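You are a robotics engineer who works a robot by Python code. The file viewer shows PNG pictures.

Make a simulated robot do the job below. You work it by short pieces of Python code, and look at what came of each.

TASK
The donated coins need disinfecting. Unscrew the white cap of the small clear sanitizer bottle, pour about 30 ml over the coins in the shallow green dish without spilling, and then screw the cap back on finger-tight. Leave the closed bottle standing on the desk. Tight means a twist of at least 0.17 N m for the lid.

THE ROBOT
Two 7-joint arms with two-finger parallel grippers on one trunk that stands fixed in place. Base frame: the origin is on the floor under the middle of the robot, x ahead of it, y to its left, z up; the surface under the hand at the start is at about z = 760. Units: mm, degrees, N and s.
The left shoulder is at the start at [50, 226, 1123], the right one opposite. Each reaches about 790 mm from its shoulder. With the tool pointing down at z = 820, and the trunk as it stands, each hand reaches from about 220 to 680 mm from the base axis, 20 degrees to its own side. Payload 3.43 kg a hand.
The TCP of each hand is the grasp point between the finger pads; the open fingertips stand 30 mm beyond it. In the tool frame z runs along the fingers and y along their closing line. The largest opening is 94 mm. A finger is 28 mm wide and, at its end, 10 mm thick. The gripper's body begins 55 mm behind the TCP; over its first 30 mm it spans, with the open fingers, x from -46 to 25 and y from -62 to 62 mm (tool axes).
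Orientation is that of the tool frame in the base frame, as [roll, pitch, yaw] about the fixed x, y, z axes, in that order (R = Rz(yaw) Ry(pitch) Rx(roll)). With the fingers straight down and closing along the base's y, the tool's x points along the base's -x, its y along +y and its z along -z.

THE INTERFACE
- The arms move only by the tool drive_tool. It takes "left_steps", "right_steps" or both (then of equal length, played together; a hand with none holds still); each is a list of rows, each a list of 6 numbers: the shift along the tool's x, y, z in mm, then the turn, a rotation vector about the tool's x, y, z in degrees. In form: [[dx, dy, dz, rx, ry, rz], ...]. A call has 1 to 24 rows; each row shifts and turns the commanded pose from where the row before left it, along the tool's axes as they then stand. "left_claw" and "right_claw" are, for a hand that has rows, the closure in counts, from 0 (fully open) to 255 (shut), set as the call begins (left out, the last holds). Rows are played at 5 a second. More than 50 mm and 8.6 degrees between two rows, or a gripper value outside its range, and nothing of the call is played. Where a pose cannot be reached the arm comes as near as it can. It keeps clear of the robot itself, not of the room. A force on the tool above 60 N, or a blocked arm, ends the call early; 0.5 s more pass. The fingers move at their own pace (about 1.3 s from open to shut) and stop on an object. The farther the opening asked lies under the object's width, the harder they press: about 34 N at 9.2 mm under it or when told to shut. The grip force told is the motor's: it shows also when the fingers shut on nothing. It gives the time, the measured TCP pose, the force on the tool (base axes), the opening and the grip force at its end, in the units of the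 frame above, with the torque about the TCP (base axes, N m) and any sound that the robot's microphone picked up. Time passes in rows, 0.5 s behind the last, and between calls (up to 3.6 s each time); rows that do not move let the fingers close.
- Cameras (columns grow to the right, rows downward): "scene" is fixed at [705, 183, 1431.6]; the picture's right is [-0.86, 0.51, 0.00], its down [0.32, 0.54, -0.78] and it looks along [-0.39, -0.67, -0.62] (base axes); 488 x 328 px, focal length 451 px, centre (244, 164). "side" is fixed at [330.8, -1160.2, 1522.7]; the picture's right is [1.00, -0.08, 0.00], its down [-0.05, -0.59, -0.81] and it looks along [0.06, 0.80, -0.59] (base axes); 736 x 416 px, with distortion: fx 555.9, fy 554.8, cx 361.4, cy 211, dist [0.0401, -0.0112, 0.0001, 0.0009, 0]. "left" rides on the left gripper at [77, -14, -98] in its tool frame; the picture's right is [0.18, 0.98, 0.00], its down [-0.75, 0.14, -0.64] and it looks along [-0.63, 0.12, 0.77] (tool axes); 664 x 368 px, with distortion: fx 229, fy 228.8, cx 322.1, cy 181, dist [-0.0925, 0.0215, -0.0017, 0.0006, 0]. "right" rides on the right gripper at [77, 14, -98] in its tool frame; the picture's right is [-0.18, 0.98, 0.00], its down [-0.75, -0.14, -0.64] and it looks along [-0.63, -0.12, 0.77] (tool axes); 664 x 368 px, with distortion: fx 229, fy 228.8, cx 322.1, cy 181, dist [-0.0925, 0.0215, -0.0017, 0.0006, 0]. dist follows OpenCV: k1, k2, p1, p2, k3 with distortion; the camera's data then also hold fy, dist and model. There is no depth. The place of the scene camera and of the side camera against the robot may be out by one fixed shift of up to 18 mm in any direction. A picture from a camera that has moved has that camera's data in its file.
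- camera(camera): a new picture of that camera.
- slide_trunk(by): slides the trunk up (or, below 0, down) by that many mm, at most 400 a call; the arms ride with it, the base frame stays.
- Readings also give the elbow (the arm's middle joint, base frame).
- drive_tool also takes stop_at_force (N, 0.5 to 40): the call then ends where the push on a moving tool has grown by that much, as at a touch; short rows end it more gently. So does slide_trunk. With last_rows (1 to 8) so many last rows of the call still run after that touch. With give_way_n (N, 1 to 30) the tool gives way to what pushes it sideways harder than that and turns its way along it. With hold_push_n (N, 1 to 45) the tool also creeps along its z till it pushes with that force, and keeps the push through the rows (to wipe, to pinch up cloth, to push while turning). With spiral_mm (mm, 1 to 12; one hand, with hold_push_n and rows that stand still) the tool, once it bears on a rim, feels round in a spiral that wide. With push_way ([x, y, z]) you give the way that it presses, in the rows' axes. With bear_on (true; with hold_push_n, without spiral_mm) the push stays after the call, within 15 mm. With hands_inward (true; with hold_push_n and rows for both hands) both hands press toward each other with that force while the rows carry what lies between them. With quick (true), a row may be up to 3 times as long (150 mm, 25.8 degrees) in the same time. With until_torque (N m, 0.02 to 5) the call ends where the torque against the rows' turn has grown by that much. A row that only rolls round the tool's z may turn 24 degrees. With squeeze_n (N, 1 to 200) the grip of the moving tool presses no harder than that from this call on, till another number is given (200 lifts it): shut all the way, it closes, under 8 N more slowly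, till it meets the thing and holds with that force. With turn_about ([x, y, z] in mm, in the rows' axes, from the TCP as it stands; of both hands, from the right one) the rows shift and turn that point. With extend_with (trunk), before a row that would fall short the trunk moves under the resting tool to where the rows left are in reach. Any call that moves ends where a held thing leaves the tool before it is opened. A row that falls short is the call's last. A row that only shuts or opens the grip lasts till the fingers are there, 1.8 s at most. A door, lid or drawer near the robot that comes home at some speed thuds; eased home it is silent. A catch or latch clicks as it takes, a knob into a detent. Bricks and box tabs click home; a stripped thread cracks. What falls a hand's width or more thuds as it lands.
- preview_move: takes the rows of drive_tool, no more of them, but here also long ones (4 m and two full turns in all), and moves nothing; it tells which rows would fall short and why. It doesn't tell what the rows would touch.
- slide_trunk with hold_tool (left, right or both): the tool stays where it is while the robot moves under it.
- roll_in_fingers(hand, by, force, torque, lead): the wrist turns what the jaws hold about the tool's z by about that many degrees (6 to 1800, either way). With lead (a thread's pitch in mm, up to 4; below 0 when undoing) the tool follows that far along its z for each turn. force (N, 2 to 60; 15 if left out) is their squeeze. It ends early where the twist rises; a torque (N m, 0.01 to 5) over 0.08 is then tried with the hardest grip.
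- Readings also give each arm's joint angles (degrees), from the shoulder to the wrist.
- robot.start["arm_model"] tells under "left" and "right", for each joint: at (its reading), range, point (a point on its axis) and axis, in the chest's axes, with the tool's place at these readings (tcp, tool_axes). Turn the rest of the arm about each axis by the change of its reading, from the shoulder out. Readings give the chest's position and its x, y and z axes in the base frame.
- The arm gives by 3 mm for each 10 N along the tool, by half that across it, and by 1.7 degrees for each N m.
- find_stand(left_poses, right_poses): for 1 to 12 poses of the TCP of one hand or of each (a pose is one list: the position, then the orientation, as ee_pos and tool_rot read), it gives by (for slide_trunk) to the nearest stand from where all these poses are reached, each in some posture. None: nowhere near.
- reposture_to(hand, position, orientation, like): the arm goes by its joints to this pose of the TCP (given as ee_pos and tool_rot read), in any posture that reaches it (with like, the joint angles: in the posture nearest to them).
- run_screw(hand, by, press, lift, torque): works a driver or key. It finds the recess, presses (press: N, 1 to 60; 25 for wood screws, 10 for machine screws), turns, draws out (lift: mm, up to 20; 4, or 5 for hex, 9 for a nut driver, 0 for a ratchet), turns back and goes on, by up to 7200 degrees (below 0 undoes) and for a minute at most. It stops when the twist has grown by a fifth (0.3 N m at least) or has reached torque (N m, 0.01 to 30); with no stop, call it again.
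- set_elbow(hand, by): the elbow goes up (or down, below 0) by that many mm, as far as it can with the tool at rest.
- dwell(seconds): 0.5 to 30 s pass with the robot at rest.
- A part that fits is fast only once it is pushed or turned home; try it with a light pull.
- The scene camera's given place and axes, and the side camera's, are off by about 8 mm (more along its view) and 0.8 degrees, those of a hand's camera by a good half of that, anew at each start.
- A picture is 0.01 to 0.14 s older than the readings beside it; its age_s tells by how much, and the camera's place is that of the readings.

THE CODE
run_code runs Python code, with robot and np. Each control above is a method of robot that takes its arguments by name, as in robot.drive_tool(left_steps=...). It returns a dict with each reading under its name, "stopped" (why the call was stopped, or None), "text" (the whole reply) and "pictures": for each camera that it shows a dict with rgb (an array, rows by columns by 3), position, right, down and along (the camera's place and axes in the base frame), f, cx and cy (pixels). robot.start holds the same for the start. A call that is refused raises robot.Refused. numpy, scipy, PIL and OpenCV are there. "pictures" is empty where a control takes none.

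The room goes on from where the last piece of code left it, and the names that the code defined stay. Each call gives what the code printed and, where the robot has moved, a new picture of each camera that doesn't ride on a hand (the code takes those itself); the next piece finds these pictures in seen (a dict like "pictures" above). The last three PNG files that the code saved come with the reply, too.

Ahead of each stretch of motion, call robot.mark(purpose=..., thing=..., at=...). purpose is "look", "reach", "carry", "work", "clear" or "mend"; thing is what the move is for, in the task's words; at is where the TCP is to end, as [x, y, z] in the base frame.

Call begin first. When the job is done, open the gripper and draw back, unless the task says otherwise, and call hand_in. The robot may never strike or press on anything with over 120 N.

Request:
begin()

```text
The code runs in /workdir/runs/start0.
clock: 0.0
left_ee_pos: [441.8, -2.5, 1048.2]
left_tool_rot: [-180.0, 0.0, 180.0]
left_force: [0.2, 0.4, -0.5]
left_ft_torque: [0.02, 0.01, 0.01]
left_width: 94.1
left_gripper_force: 0.1
left_joint angles: [97.5, 11.5, -78.2, 84.9, -83.7, 103.8, -105.1]
left_elbow: [347.2, 268.0, 1167.2]
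right_ee_pos: [317.7, -362.3, 1074.4]
right_tool_rot: [179.9, 0.0, 179.9]
right_force: [0.5, -0.1, 0.2]
right_ft_torque: [-0.01, 0.01, 0.0]
right_width: 94.0
right_gripper_force: 0.0
right_joint angles: [-3.3, 105.3, 24.1, 120.4, -66.2, 99.2, -143.9]
right_elbow: [72.9, -519.7, 1206.9]
trunk travel left (down, up): [-150.0, 117.0]
chest position: [0.5, 0.3, 1122.1]
chest axes: [[1.0, 0.0, 0.0], [0.0, 1.0, 0.0], [0.0, 0.0, 1.0]]
at 0 s; pictures: scene, side
```

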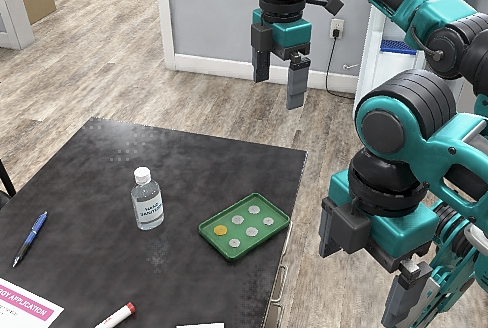

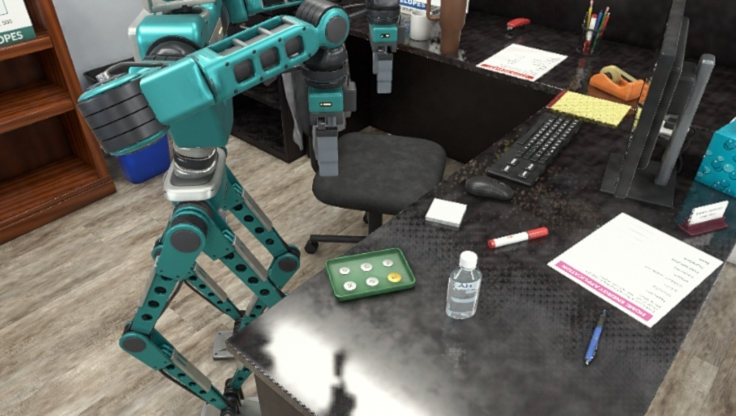

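```python
import cv2, json
from PIL import Image
print(robot.start.keys())
for k,v in robot.start.items():
    if k!='pictures': print(k, v)
P={}
for c in ['scene','side','left','right']:
    r=robot.camera(camera=c)
    P[c]=r['pictures'][c]
    print(c,{k:v for k,v in P[c].items() if k!='rgb'})
def save(p,name,box=None,s=1):
    im=Image.fromarray(p['rgb'] if isinstance(p,dict) else p)
    if box: im=im.crop(box)
    im=im.resize((int(im.width*s),int(im.height*s)),Image.BICUBIC)
    im.save(name)
save(P['left'],'l.png',s=1.5); save(P['right'],'r.png',s=1.5)
save(P['scene'],'s.png',(100,140,320,290),5)
```

```text
dict_keys(['stopped', 'text', 'clock', 'left_ee_pos', 'left_tool_rot', 'left_force', 'left_ft_torque', 'left_width', 'left_gripper_force', 'left_joint angles', 'left_elbow', 'right_ee_pos', 'right_tool_rot', 'right_force', 'right_ft_torque', 'right_width', 'right_gripper_force', 'right_joint angles', 'right_elbow', 'trunk travel left (down, up)', 'chest position', 'chest axes', 'pictures', 'arm_model'])
stopped None
text clock: 0.0
left_ee_pos: [441.8, -2.5, 1048.2]
left_tool_rot: [-180.0, 0.0, 180.0]
left_force: [0.2, 0.4, -0.5]
left_ft_torque: [0.02, 0.01, 0.01]
left_width: 94.1
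left_gripper_force: 0.1
left_joint angles: [97.5, 11.5, -78.2, 84.9, -83.7, 103.8, -105.1]
left_elbow: [347.2, 268.0, 1167.2]
right_ee_pos: [317.7, -362.3, 1074.4]
right_tool_rot: [179.9, 0.0, 179.9]
right_force: [0.5, -0.1, 0.2]
right_ft_torque: [-0.01, 0.01, 0.0]
right_width: 94.0
right_gripper_force: 0.0
right_joint angles: [-3.3, 105.3, 24.1, 120.4, -66.2, 99.2, -143.9]
right_elbow: [72.9, -519.7, 1206.9]
trunk travel left (down, up): [-150.0, 117.0]
chest position: [0.5, 0.3, 1122.1]
chest axes: [[1.0, 0.0, 0.0], [0.0, 1.0, 0.0], [0.0, 0.0, 1.0]]
clock 0.0
left_ee_pos [441.8, -2.5, 1048.2]
left_tool_rot [-180.0, 0.0, 180.0]
left_force [0.2, 0.4, -0.5]
left_ft_torque [0.02, 0.01, 0.01]
left_width 94.1
left_gripper_force 0.1
left_joint angles [97.5, 11.5, -78.2, 84.9, -83.7, 103.8, -105.1]
left_elbow [347.2, 268.0, 1167.2]
right_ee_pos [317.7, -362.3, 1074.4]
right_tool_rot [179.9, 0.0, 179.9]
right_force [0.5, -0.1, 0.2]
right_ft_torque [-0.01, 0.01, 0.0]
right_width 94.0
right_gripper_force 0.0
right_joint angles [-3.3, 105.3, 24.1, 120.4, -66.2, 99.2, -143.9]
right_elbow [72.9, -519.7, 1206.9]
trunk travel left (down, up) [-150.0, 117.0]
chest position [0.5, 0.3, 1122.1]
chest axes [[1.0, 0.0, 0.0], [0.0, 1.0, 0.0], [0.0, 0.0, 1.0]]
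arm_model {'left': {'at': [97.49, 11.52, -78.21, 84.86, -83.68, 103.8, -105.12], 'range': [[-66.0, 170.0], [-23.0, 147.0], [-147.0, 147.0], [2.0, 144.0], [-164.0, 164.0], [-115.0, 115.0], [-172.0, 172.0]], 'point': [[50.0, 161.2, 0.0], [50.0, 225.6, 0.0], [138.5, 243.8, 11.6], [348.5, 267.1, 43.4], [391.4, 184.6, 68.0], [442.0, -2.8, 115.7], [442.0, -2.8, 60.7]], 'axis': [[0.0, -1.0, 0.0], [-0.1304, 0.0, 0.9915], [-0.9715, -0.1996, -0.1278], [0.1681, -0.2002, -0.9652], [-0.2534, 0.9375, -0.2386], [0.9654, 0.2609, -0.0001], [0.0, 0.0, 1.0]], 'slides': [False, False, False, False, False, False, False], 'tcp': [442.0, -2.8, -74.3], 'tool_axes': [[-1.0, -0.0001, 0.0], [-0.0001, 1.0, 0.0], [0.0, 0.0, -1.0]]}, 'right': {'at': [-3.34, 105.29, 24.07, 120.39, -66.18, 99.19, -143.9], 'range': [[-66.0, 170.0], [-23.0, 147.0], [-147.0, 147.0], [2.0, 144.0], [-164.0, 164.0], [-115.0, 115.0], [-172.0, 172.0]], 'point': [[50.0, -161.2, 0.0], [50.0, -225.6, 0.0], [51.4, -313.5, 24.0], [73.4, -516.5, 86.8], [158.2, -477.4, 109.8], [317.8, -361.3, 141.7], [317.8, -361.3, 86.7]], 'axis': [[0.0, -1.0, 0.0], [-0.9983, 0.0, 0.0583], [0.0154, -0.9646, 0.2633], [-0.3559, 0.2408, 0.903], [0.7983, 0.5807, 0.1597], [-0.5883, 0.8087, -0.0002], [0.0001, -0.0002, -1.0]], 'slides': [False, False, False, False, False, False, False], 'tcp': [317.8, -361.4, -48.3], 'tool_axes': [[-1.0, 0.0012, -0.0001], [0.0012, 1.0, -0.0002], [0.0001, -0.0002, -1.0]]}}
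scene {'position': array([ 705. ,  183. , 1431.6]), 'right': array([-0.8631,  0.505 ,  0.    ]), 'down': array([ 0.3155,  0.5392, -0.7808]), 'along': array([-0.3943, -0.674 , -0.6247]), 'f': 450.6, 'cx': 244.0, 'cy': 164.0, 'age_s': 0.038}
side {'position': array([  330.8, -1160.2,  1522.7]), 'right': array([ 0.997 , -0.0777,  0.    ]), 'down': array([-0.046 , -0.5907, -0.8056]), 'along': array([ 0.0626,  0.8032, -0.5925]), 'f': 555.9, 'cx': 361.4, 'cy': 211.0, 'fy': 554.8, 'dist': array([ 0.0401, -0.0112,  0.0001,  0.0009,  0.    ]), 'model': 'radial', 'age_s': 0.036}
left {'position': array([ 364.9,  -15.7, 1147.9]), 'right': array([-0.184 ,  0.9829, -0.0018]), 'down': array([0.7534, 0.1422, 0.642 ]), 'along': array([ 0.6312,  0.1168, -0.7667]), 'f': 229.0, 'cx': 322.1, 'cy': 181.0, 'fy': 228.8, 'dist': array([-0.0925,  0.0215, -0.0017,  0.0006,  0.    ]), 'model': 'radial', 'age_s': 0.013}
right {'position': array([ 239.4, -346.8, 1171. ]), 'right': array([ 1.841e-01,  9.829e-01, -3.000e-04]), 'down': array([ 0.7534, -0.1409,  0.6424]), 'along': array([ 0.6314, -0.1184, -0.7664]), 'f': 229.0, 'cx': 322.1, 'cy': 181.0, 'fy': 228.8, 'dist': array([-0.0925,  0.0215, -0.0017,  0.0006,  0.    ]), 'model': 'radial', 'age_s': 0.041}
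at 0 s; pictures: l.png, r.png, s.png
```

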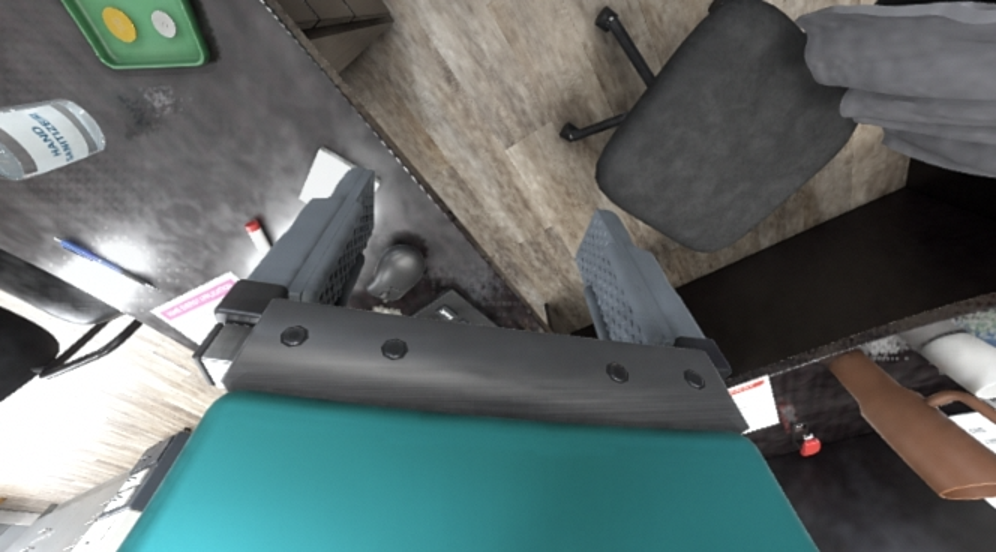

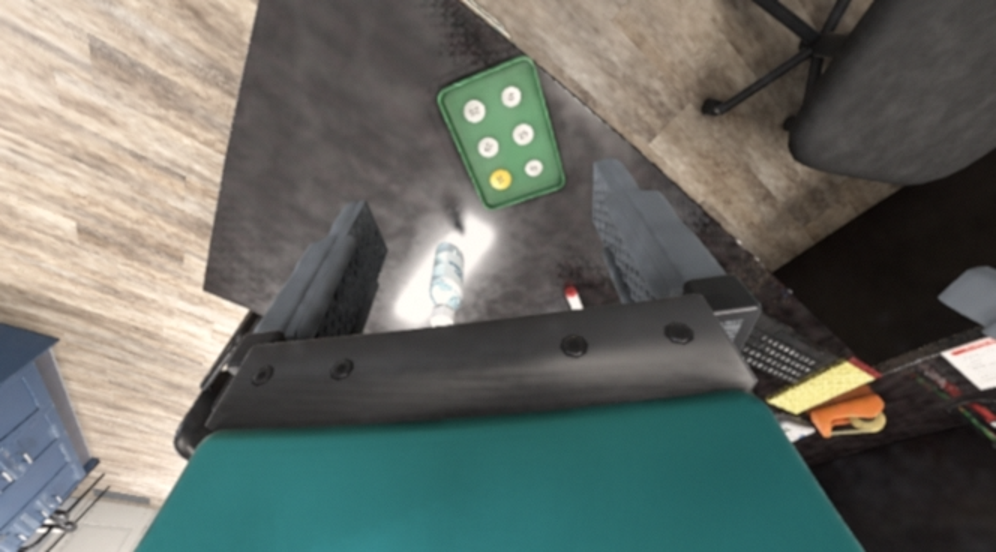

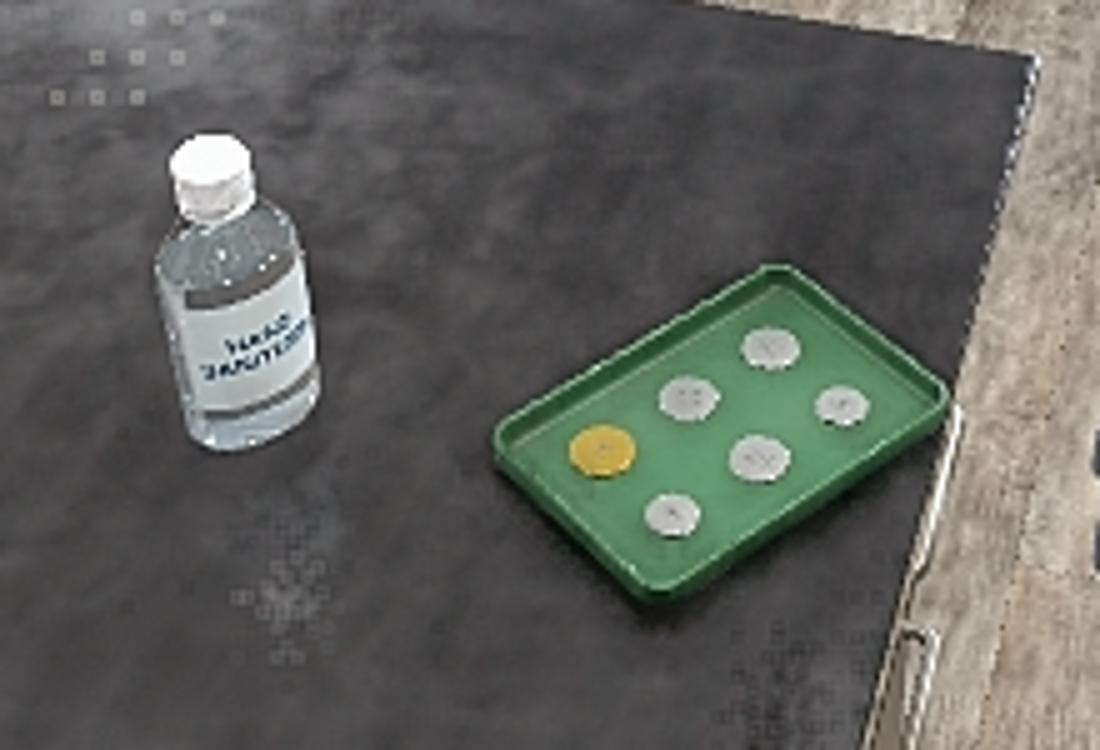

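```python
save(P['side'],'a.png',(310,230,510,340),6)
save(P['right'],'b.png',(250,20,410,230),5)
save(P['left'],'c.png',(0,0,180,140),6)
```

```text
at 0 s; pictures: a.png, b.png, c.png
```

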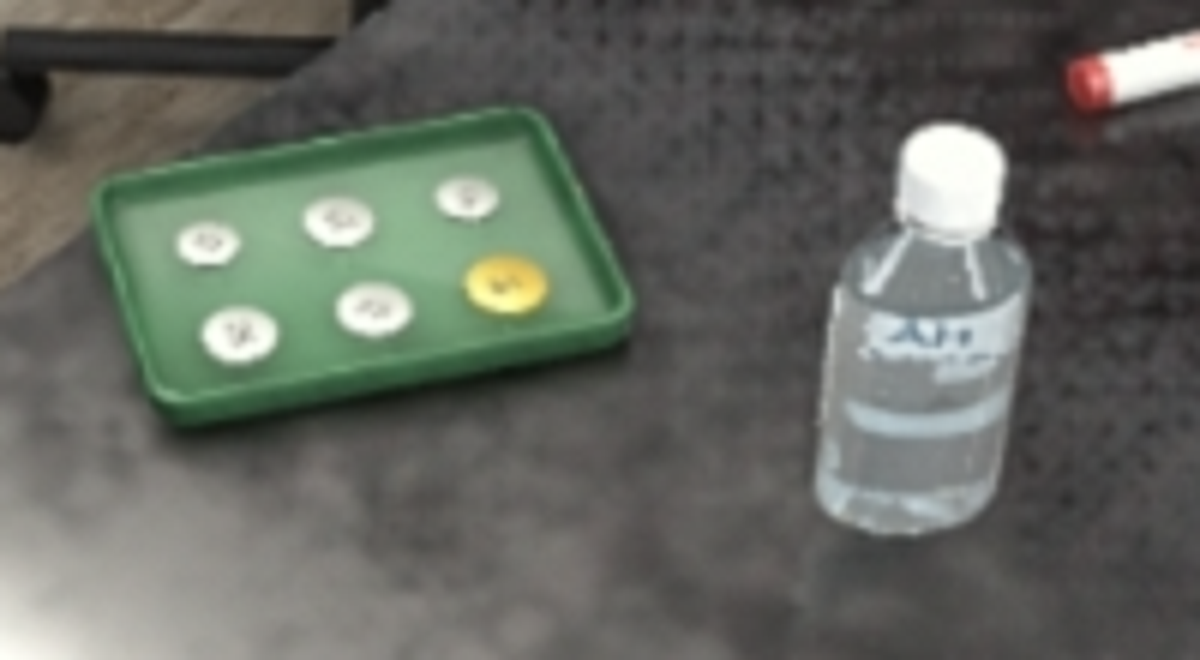

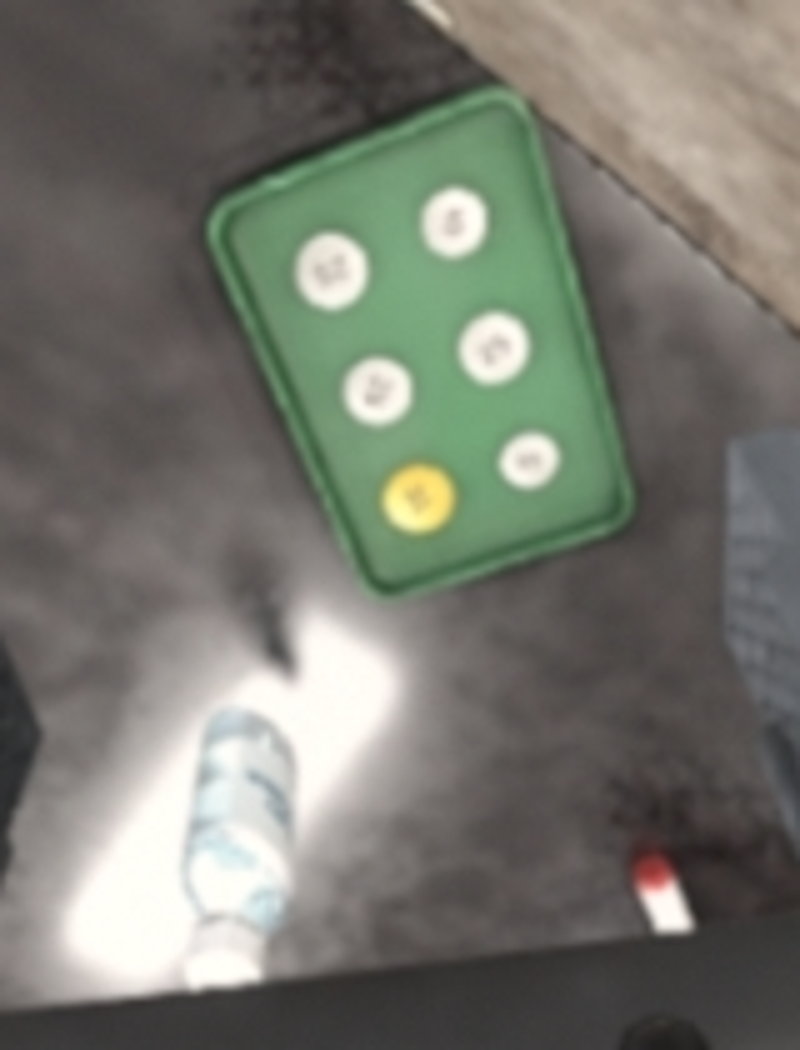

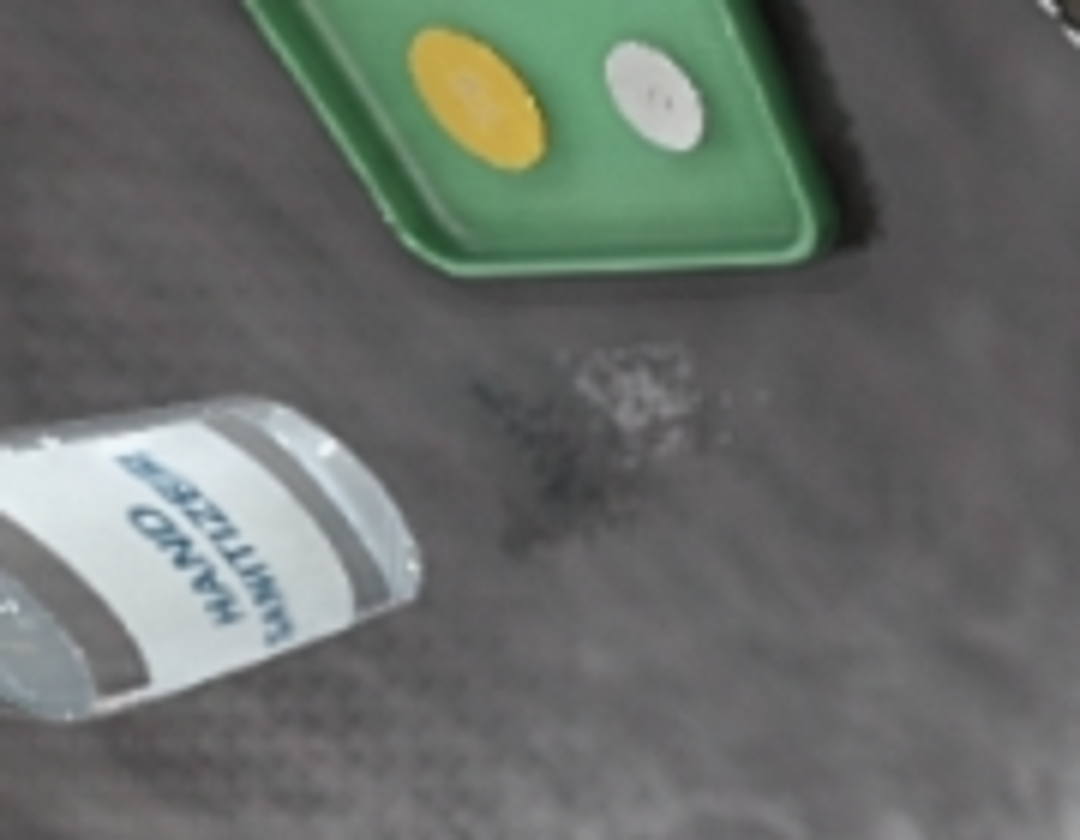

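```python
from scipy.spatial.transform import Rotation as Rot
from scipy.optimize import least_squares
def Kof(p):
    return np.array([[p['f'],0,p['cx']],[0,p.get('fy',p['f']),p['cy']],[0,0,1.]]), np.array(p.get('dist',np.zeros(5)),float)
def ray(p,u,v):
    K,D=Kof(p)
    xy=cv2.undistortPointsIter(np.array([[[u,v]]],float),K,D,None,None,(3,100,1e-9))[0,0]
    d=xy[0]*p['right']+xy[1]*p['down']+p['along']
    return np.array(p['position'],float),d/np.linalg.norm(d)
def proj(p,X):
    K,D=Kof(p)
    X=np.atleast_2d(X)-p['position']
    C=np.stack([X@p['right'],X@p['down'],X@p['along']],1)
    return cv2.projectPoints(C.astype(float),np.zeros(3),np.zeros(3),K,D)[0][:,0]
def onz(p,u,v,z):
    o,d=ray(p,u,v); return o+d*(z-o[2])/d[2]
def tri(rs):
    A=np.zeros((3,3));b=np.zeros(3)
    for o,d in rs:
        M=np.eye(3)-np.outer(d,d);A+=M;b+=M@o
    X=np.linalg.solve(A,b)
    return X,[round(float(np.linalg.norm(np.cross(X-o,d))),1) for o,d in rs]
cr={'scene':(100,140,5),'side':(310,230,6),'right':(250,20,5),'left':(0,0,6)}
def px(c,u,v): x0,y0,s=cr[c]; return (u/s+x0,v/s+y0)
obs={'gold':{'scene':(603,451),'side':(507,285),'right':(419,498),'left':(477,99)},
'c2':{'scene':(689,398),'side':(375,309),'right':(378,391)},
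'c3':{'scene':(771,348),'side':(239,335),'right':(332,270)},
'c4':{'scene':(672,515),'side':(467,198),'right':(529,460),'left':(655,96)},
'c5':{'scene':(760,458),'side':(339,221),'right':(494,348)},
'c6':{'scene':(842,405),'side':(208,244),'right':(455,222)},
'cap':{'scene':(211,158),'side':(953,153)},
'k1':{'scene':(497,440),'side':(630,312),'right':(380,595),'left':(435,262)},
'k2':{'scene':(648,590),'side':(530,112),'right':(628,520),'left':(812,255)},
'k3':{'scene':(946,398),'side':(99,192),'right':(515,95)},
'k4':{'scene':(778,267),'side':(165,398),'right':(213,220)},
}
np.set_printoptions(precision=1,suppress=True)
for k,o in obs.items():
    print(k,*tri([ray(P[c],*px(c,*uv)) for c,uv in o.items()]))
    print('    ',[ (c,onz(P[c],*px(c,*uv),762)[:2]) for c,uv in o.items()])
```

```text
gold [ 440.7 -363.6  768.3] [9.6, 17.4, 13.1, 3.7]
     [('scene', array([ 430.5, -379.4])), ('side', array([ 459.3, -356.6])), ('right', array([ 429.8, -359.8])), ('left', array([ 440.6, -364.5]))]
c2 [ 396.9 -372.6  771.2] [7.1, 16.9, 14.3]
     [('scene', array([ 386. , -387.6])), ('side', array([ 414.7, -364.6])), ('right', array([ 386., -368.]))]
c3 [ 352.8 -380.3  771.5] [6.5, 16.4, 14.0]
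     [('scene', array([ 341.6, -395.5])), ('side', array([ 369.5, -373.3])), ('right', array([ 341.7, -375.9]))]
c4 [ 432.9 -320.5  768.5] [9.4, 17.1, 13.0, 4.4]
     [('scene', array([ 423.1, -335.9])), ('side', array([ 451.1, -312.7])), ('right', array([ 422.1, -316.9])), ('left', array([ 432.6, -320.2]))]
c5 [ 388.9 -330.   772. ] [6.6, 16.8, 14.2]
     [('scene', array([ 378. , -344.3])), ('side', array([ 406.6, -321. ])), ('right', array([ 378.1, -325. ]))]
c6 [ 345.2 -337.6  772.7] [5.9, 16.4, 14.1]
     [('scene', array([ 333.7, -352.4])), ('side', array([ 361.8, -329. ])), ('right', array([ 334. , -332.8]))]
cap [ 555.7 -462.4  906.2] [11.1, 11.1]
     [('scene', array([ 501.4, -634.7])), ('side', array([ 621.6, -302.3]))]
k1 [ 477.2 -385.7  773.9] [9.8, 17.7, 14.0, 2.5]
     [('scene', array([ 464.6, -406.3])), ('side', array([ 497.8, -372.4])), ('right', array([ 468.7, -381.8])), ('left', array([ 480.2, -393.9]))]
k2 [ 460.2 -286.8  776.1] [9.5, 15.4, 13.3, 4.2]
     [('scene', array([ 449.2, -308.1])), ('side', array([ 478.5, -269.3])), ('right', array([ 453.4, -281.2])), ('left', array([ 462.7, -291.7]))]
k3 [ 310.3 -315.1  779.4] [5.4, 16.0, 13.8]
     [('scene', array([ 294.6, -334.1])), ('side', array([ 326. , -299.9])), ('right', array([ 299.7, -309. ]))]
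k4 [ 328.3 -414.1  779.1] [6.3, 15.8, 13.9]
     [('scene', array([ 312.6, -437.2])), ('side', array([ 344.3, -400. ])), ('right', array([ 318.4, -411.5]))]
at 0 s; pictures: none, as the robot has not moved
```

```python
from PIL import ImageDraw
def Rof(rpy): return Rot.from_euler('xyz',rpy,degrees=True).as_matrix()
S=robot.start
def overlay(p,pts,name,box,s,lines=None):
    im=Image.fromarray(p['rgb']).crop(box); im=im.resize((int(im.width*s),int(im.height*s)),Image.BICUBIC)
    d=ImageDraw.Draw(im)
    if pts is not None and len(pts):
        for u,v in proj(p,np.array(pts)):
            u=(u-box[0])*s;v=(v-box[1])*s
            d.ellipse([u-2,v-2,u+2,v+2],fill=(255,0,0))
    for L in (lines or []):
        q=(proj(p,np.array(L))-np.array(box[:2]))*s
        d.line([tuple(x) for x in q],fill=(255,0,255),width=1)
    if name: im.save(name)
    return im
def fingerpts(r,h):
    R=Rof(r[h+'_tool_rot']);t=np.array(r[h+'_ee_pos']);w=r[h+'_width']/2
    L=[]
    for sy in(-1,1):
        L.append([t+R@np.array(q) for q in [(-14,sy*w,30),(14,sy*w,30),(14,sy*(w+10),30),(-14,sy*(w+10),30),(-14,sy*w,30)]])
    L.append([t+R@np.array(q) for q in [(-46,-62,-55),(25,-62,-55),(25,62,-55),(-46,62,-55),(-46,-62,-55)]])
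    return L
LL=fingerpts(S,'left')+fingerpts(S,'right')
a=overlay(P['scene'],None,None,(230,0,350,130),6,LL); b=overlay(P['scene'],None,None,(300,150,470,328),4.4,LL)
def hcat(ims,name):
    W=sum(i.width for i in ims);H=max(i.height for i in ims);o=Image.new('RGB',(W,H));x=0
    for i in ims:o.paste(i,(x,0));x+=i.width
    o.save(name)
hcat([a,b],'a.png')
overlay(P['side'],None,'b.png',(280,0,430,190),5,LL)
overlay(P['right'],None,'c.png',(100,80,520,300),3,fingerpts(S,'right'))
```

```text
at 0 s; pictures: a.png, b.png, c.png
```

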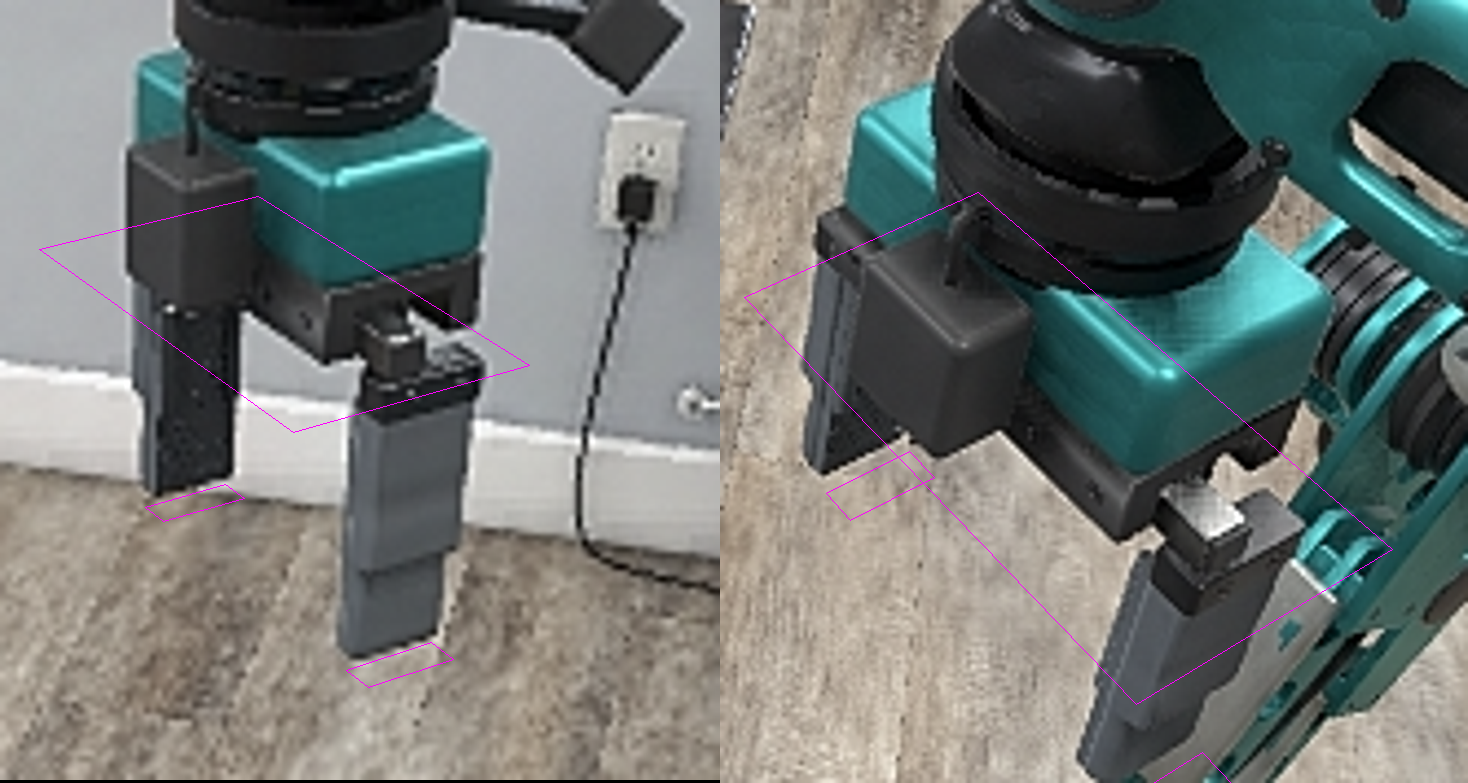

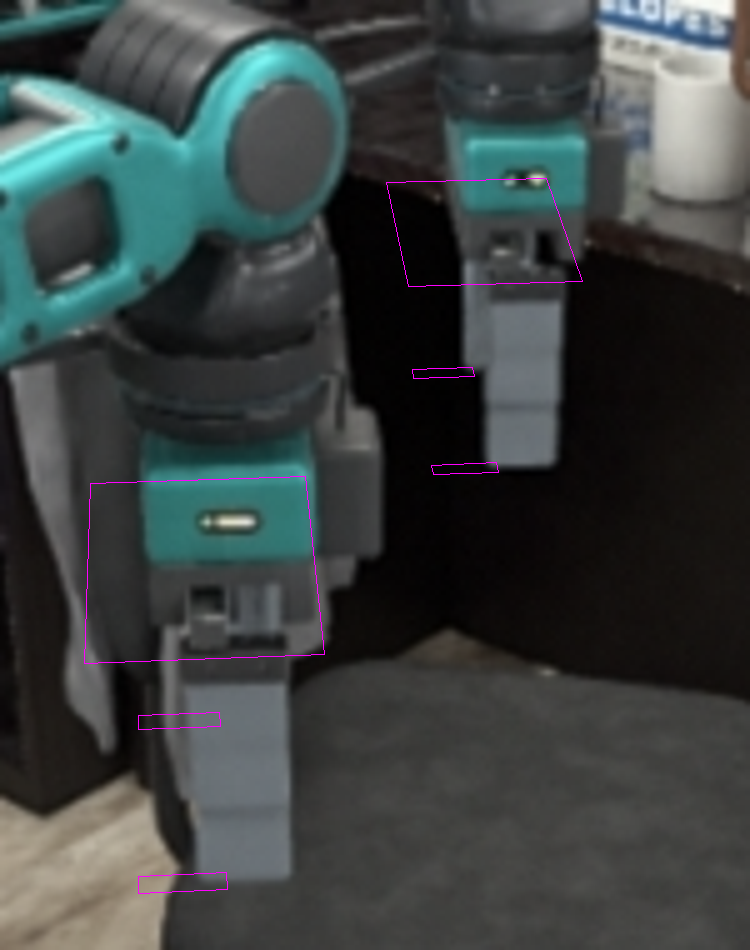

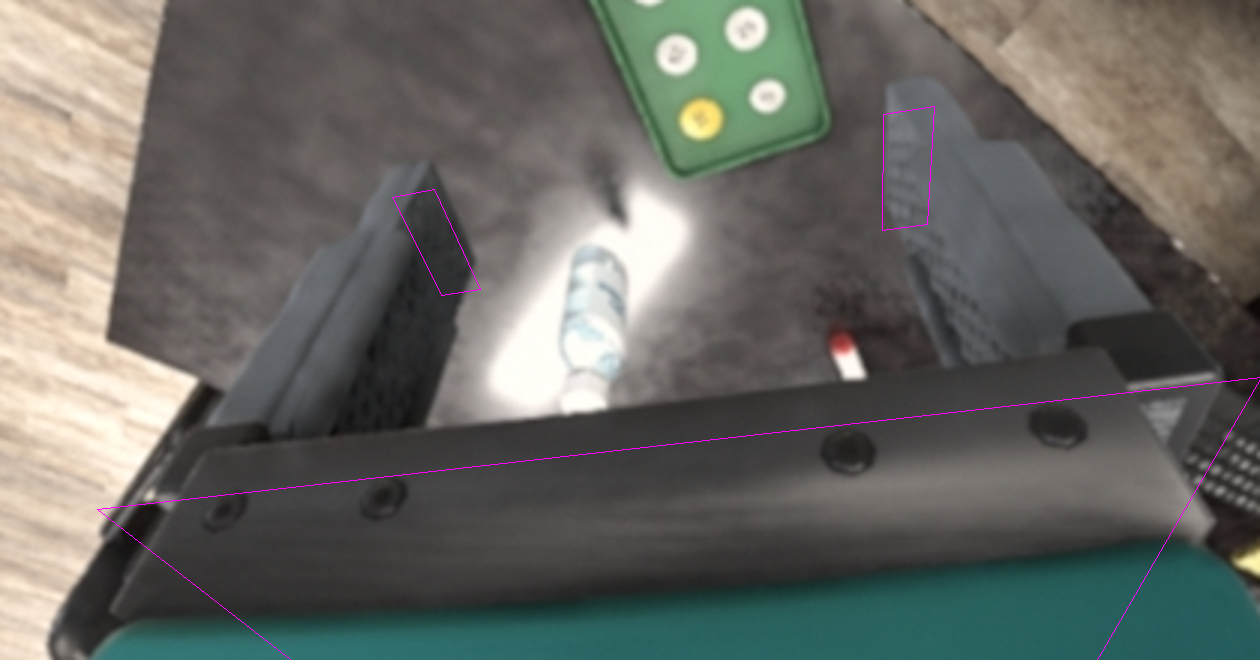

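```python
overlay(P['left'],None,'c.png',(120,80,540,300),3,fingerpts(S,'left'))
save(P['scene'],'a.png',(0,100,330,328),4)
save(P['side'],'b.png',(400,160,736,416),4)
```

```text
at 0 s; pictures: c.png, a.png, b.png
```

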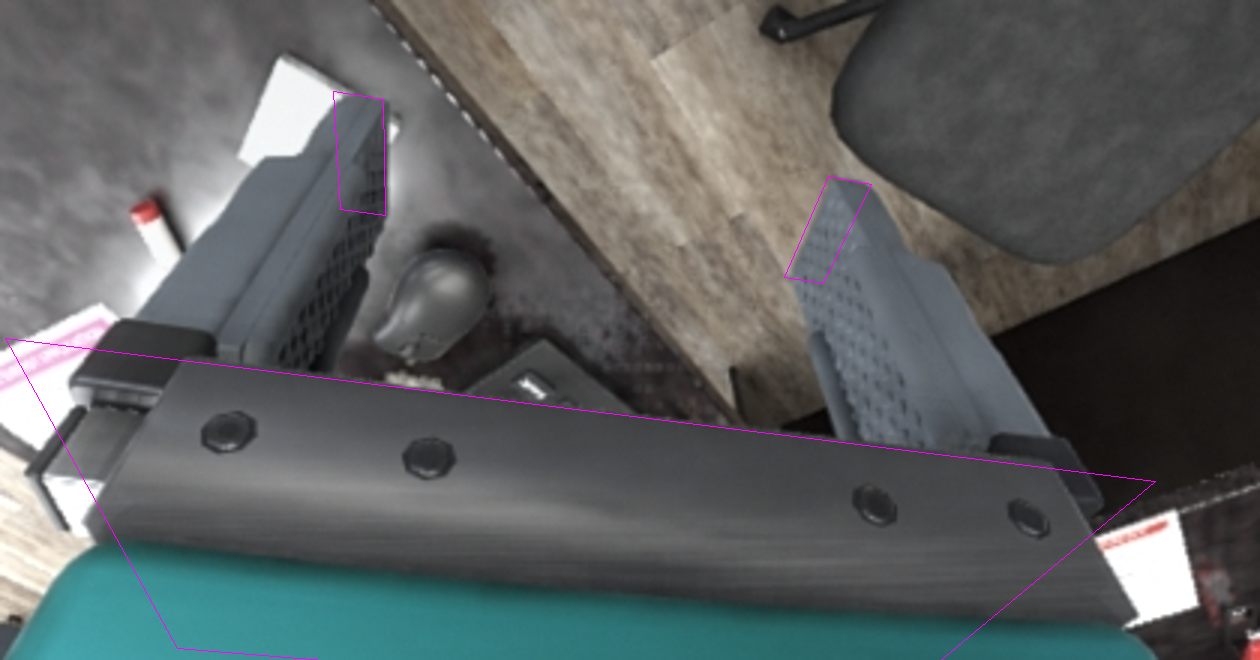

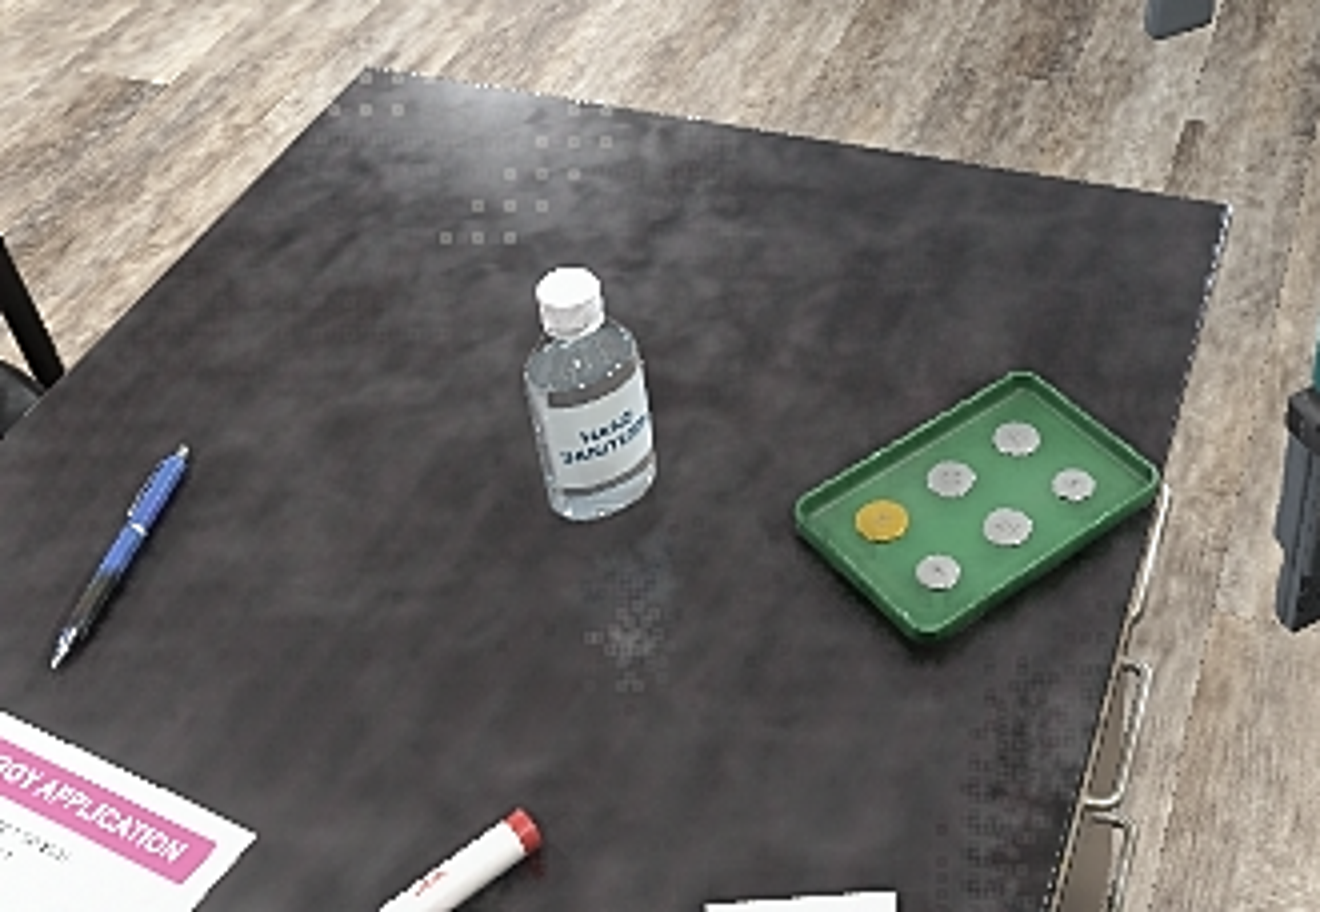

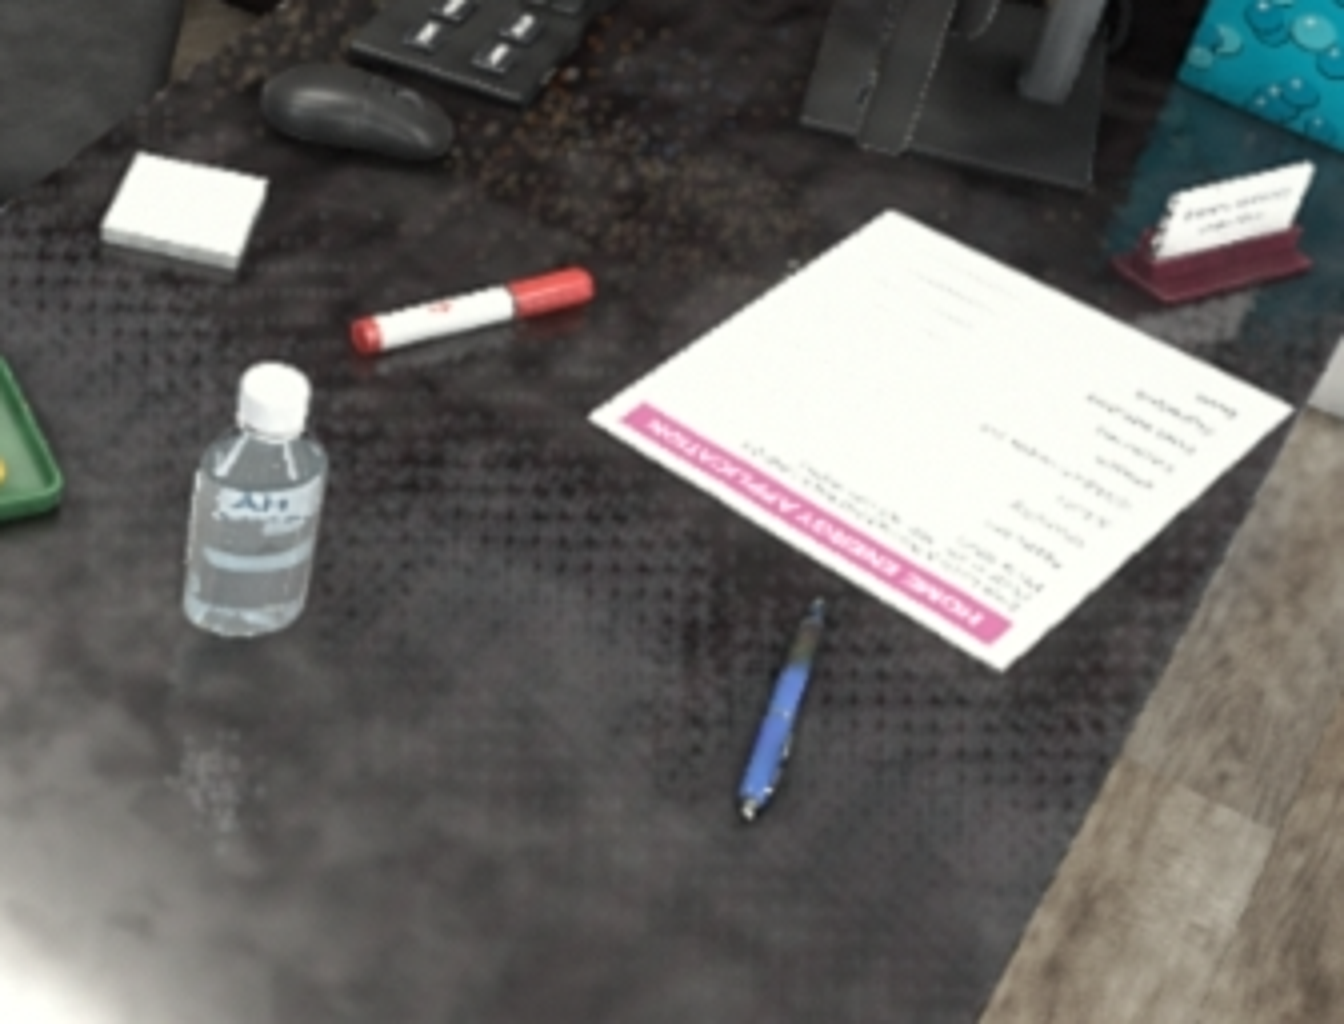

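```python
def corr(p,x):
    # x: shift (cam axes, mm) + rotation (cam axes, deg)
    A=np.stack([p['right'],p['down'],p['along']],1)
    U,_,Vt=np.linalg.svd(A);A=U@Vt
    A2=A@Rot.from_rotvec(np.radians(x[3:])).as_matrix()
    q=dict(p);q['position']=np.array(p['position'])+A@x[:3];q['right'],q['down'],q['along']=A2.T
    return q
def T(r,h): return Rof(r[h+'_tool_rot']),np.array(r[h+'_ee_pos'],float)
def W(r,h,q): R,t=T(r,h);return t+R@np.array(q,float)
def c2(x0,y0,s): return lambda u,v:(u/s+x0,v/s+y0)
sc4=c2(0,100,4);sd4=c2(400,160,4);l3=c2(120,80,3);r3=c2(100,80,3);scR=c2(230,0,6);scL=lambda u,v:((u-720)/4.4+300,v/4.4+150);sdF=c2(280,0,5)
free={k:[(c,P[c],px(c,*uv),0.4 if k[0] in 'gc' and k!='cap' else 1.0) for c,uv in o.items()] for k,o in obs.items()}
def add(k,sig=0.7,**o): free[k]=[(c,P[c],uv,sig) for c,uv in o.items()]
add('paper',scene=sc4(257,834),side=sd4(587,417),left=l3(103,305))
add('marker',1.0,scene=sc4(524,828),side=sd4(362,336),left=l3(144,210),right=r3(841,341))
add('pad1',scene=sc4(896,892),side=sd4(103,229),left=l3(281,56))
add('pad2',scene=sc4(704,905),side=sd4(237,257),left=l3(238,155))
add('desk1',1.0,scene=sc4(1230,205),side=(227,343))
add('desk2',scene=sc4(365,68),right=r3(107,338))
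add('pen1',1.0,scene=sc4(184,448),side=sd4(748,812),left=(36.7,160))
add('pen2',1.0,scene=sc4(54,668),side=sd4(819,598))
known=[]
def kn(c,p,r,h,q,uv,sig=0.7): known.append((c,p,W(r,h,q),uv,sig))
for q,uv in [((-14,57,30),(352,660)),((14,57,30),(437,636)),((-14,47,30),(337,648)),((-14,-47,30),(157,498)),((14,-47,30),(233,475))]: kn('scene',P['scene'],S,'right',q,scR(*uv))
for q,uv in [((-14,-47,30),(823,474)),((-14,-57,30),(806,455))]: kn('scene',P['scene'],S,'left',q,scL(*uv),1.2)
for q,uv in [((14,-57,30),(199,882)),((-14,-57,30),(291,878))]: kn('side',P['side'],S,'right',q,sdF(*uv))
for q,uv in [((14,-57,30),(487,467)),((-14,-57,30),(556,465))]: kn('side',P['side'],S,'left',q,sdF(*uv))
for q,uv in [((14,-47,30),(431,161)),((-14,-47,30),(476,262)),((14,47,30),(886,85)),((-14,47,30),(884,202))]: kn('right',P['right'],S,'right',q,r3(*uv),1.0)
for q,uv in [((14,-47,30),(385,101)),((-14,-47,30),(386,217)),((14,47,30),(833,181)),((-14,47,30),(788,277))]: kn('left',P['left'],S,'left',q,l3(*uv),1.0)
body={'left':[l3(*x) for x in [(229,432),(429,457),(874,504),(1029,518),(181,362),(1052,469)]],
      'right':[r3(*x) for x in [(225,511),(383,497),(848,452),(1057,427),(205,451),(1104,349)]]}
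cams=['scene','side','left','right']
def solve():
    keys=list(free)
    X0=[tri([ray(p,*uv) for c,p,uv,s in free[k]])[0] for k in keys]
    x0=np.concatenate([np.zeros(24),[38,20,-62,45,25.5],np.ravel(X0)])
    def res(x):
        C={c:x[6*i:6*i+6] for i,c in enumerate(cams)};b=x[24:29];X=x[29:].reshape(-1,3);r=[]
        for c in cams: r+=list(C[c]/(np.array([12,12,14,.6,.6,.6]) if c in('scene','side') else np.array([3,3,4,.45,.45,.45])))
        for k,Xk in zip(keys,X):
            for c,p,uv,s in free[k]: r+=list((proj(corr(p,C[c]),Xk)[0]-uv)/s)
        for c,p,Xk,uv,s in known: r+=list((proj(corr(p,C[c]),Xk)[0]-uv)/s)
        bp=[(b[4],-b[0],b[2]),(b[4],-b[1],b[2]),(b[4],b[1],b[2]),(b[4],b[0],b[2]),(25,-b[3],-55),(25,b[3],-55)]
        for h in body:
            for q,uv in zip(bp,body[h]): r+=list((proj(corr(P[h],C[h]),W(S,h,q))[0]-uv)/1.0)
        r.append((b[4]-25.5)/0.5)
        cz=[X[keys.index(k)][2] for k in ['gold','c2','c3','c4','c5','c6']]
        r+=list((np.array(cz)-np.mean(cz))/0.4)
        dz=[X[keys.index(k)][2] for k in ['paper','desk1','desk2']]
        r+=list((np.array(dz)-np.mean(dz))/0.7); r.append((np.mean(cz)-np.mean(dz)-4)/1.5)
        return np.array(r)
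    o=least_squares(res,x0,loss='soft_l1',f_scale=1.5)
    x=o.x
    return {c:x[6*i:6*i+6] for i,c in enumerate(cams)},dict(zip(keys,x[29:].reshape(-1,3))),x[24:29],o
CAL,PT,bb,o=solve()
np.set_printoptions(precision=2,suppress=True)
print(CAL,bb,np.sqrt(np.mean(o.fun**2)),np.abs(o.fun).max())
for k in PT: print(k,PT[k])
```

```text
{'scene': array([  4.87,   5.58, -15.32,  -0.3 ,  -0.16,  -0.42]), 'side': array([-13.  ,   2.53,   2.48,  -0.03,  -0.43,  -0.22]), 'left': array([-1.63,  0.99,  0.24,  0.51,  0.27,  0.21]), 'right': array([-0.54,  4.71,  1.6 , -0.4 ,  0.22, -0.38])} [ 38.11  20.89 -63.08  45.87  25.69] 0.4832399627428099 1.7210087926746709
gold [ 437.49 -360.9   764.11]
c2 [ 393.41 -369.24  764.13]
c3 [ 348.93 -377.68  764.06]
c4 [ 429.5  -317.52  764.03]
c5 [ 385.04 -326.2   764.16]
c6 [ 340.85 -334.44  764.18]
cap [ 549.3  -454.56  895.71]
k1 [ 474.18 -382.63  770.42]
k2 [ 457.04 -283.39  771.66]
k3 [ 305.34 -311.77  770.25]
k4 [ 324.36 -412.25  771.61]
paper [ 751.39 -337.42  759.02]
marker [ 650.93 -277.08  767.42]
pad1 [ 529.5  -173.15  766.98]
pad2 [ 599.3 -206.4  767.6]
desk1 [ 127.12 -495.97  758.61]
desk2 [ 548.27 -909.07  758.74]
pen1 [ 730.84 -587.5   765.48]
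pen2 [ 811.98 -470.31  763.06]
at 0 s; pictures: none, as the robot has not moved
```

```python
def cp(p,c): return corr(p,CAL[c])
PC={c:cp(P[c],c) for c in cams}
def ring(c,a,b,z,yaw,n=48,e=2.0):
    t=np.linspace(0,2*np.pi,n+1);cs,sn=np.cos(t),np.sin(t)
    x=a*np.sign(cs)*np.abs(cs)**(2/e);y=b*np.sign(sn)*np.abs(sn)**(2/e)
    cy,sy=np.cos(np.radians(yaw)),np.sin(np.radians(yaw))
    return np.stack([c[0]+cy*x-sy*y,c[1]+sy*x+cy*y,np.full_like(x,z)],1)
def show(c,a,b,yaw,zs=(760,850),cap=(14.5,876,896)):
    L=[ring(c,a,b,z,yaw) for z in zs]+[ring(c,cap[0],cap[0],z,0) for z in cap[1:]]
    i1=overlay(PC['scene'],None,None,(122,160,172,236),10,L)
    i2=overlay(PC['side'],None,None,(438,245,490,324),10,L)
    i3=overlay(PC['right'],None,None,(278,152,318,224),10,L)
    hcat([i1,i2,i3],'a.png')
    overlay(PC['left'],None,'b.png',(0,50,90,135),10,L)
    i1=overlay(PC['scene'],None,None,(122,160,172,236),10)
    i2=overlay(PC['side'],None,None,(438,245,490,324),10)
    i3=overlay(PC['right'],None,None,(278,152,318,224),10)
    hcat([i1,i2,i3],'c.png')
show((549.3,-454.6),30,20,-5)
```

```text
at 0 s; pictures: a.png, b.png, c.png
```

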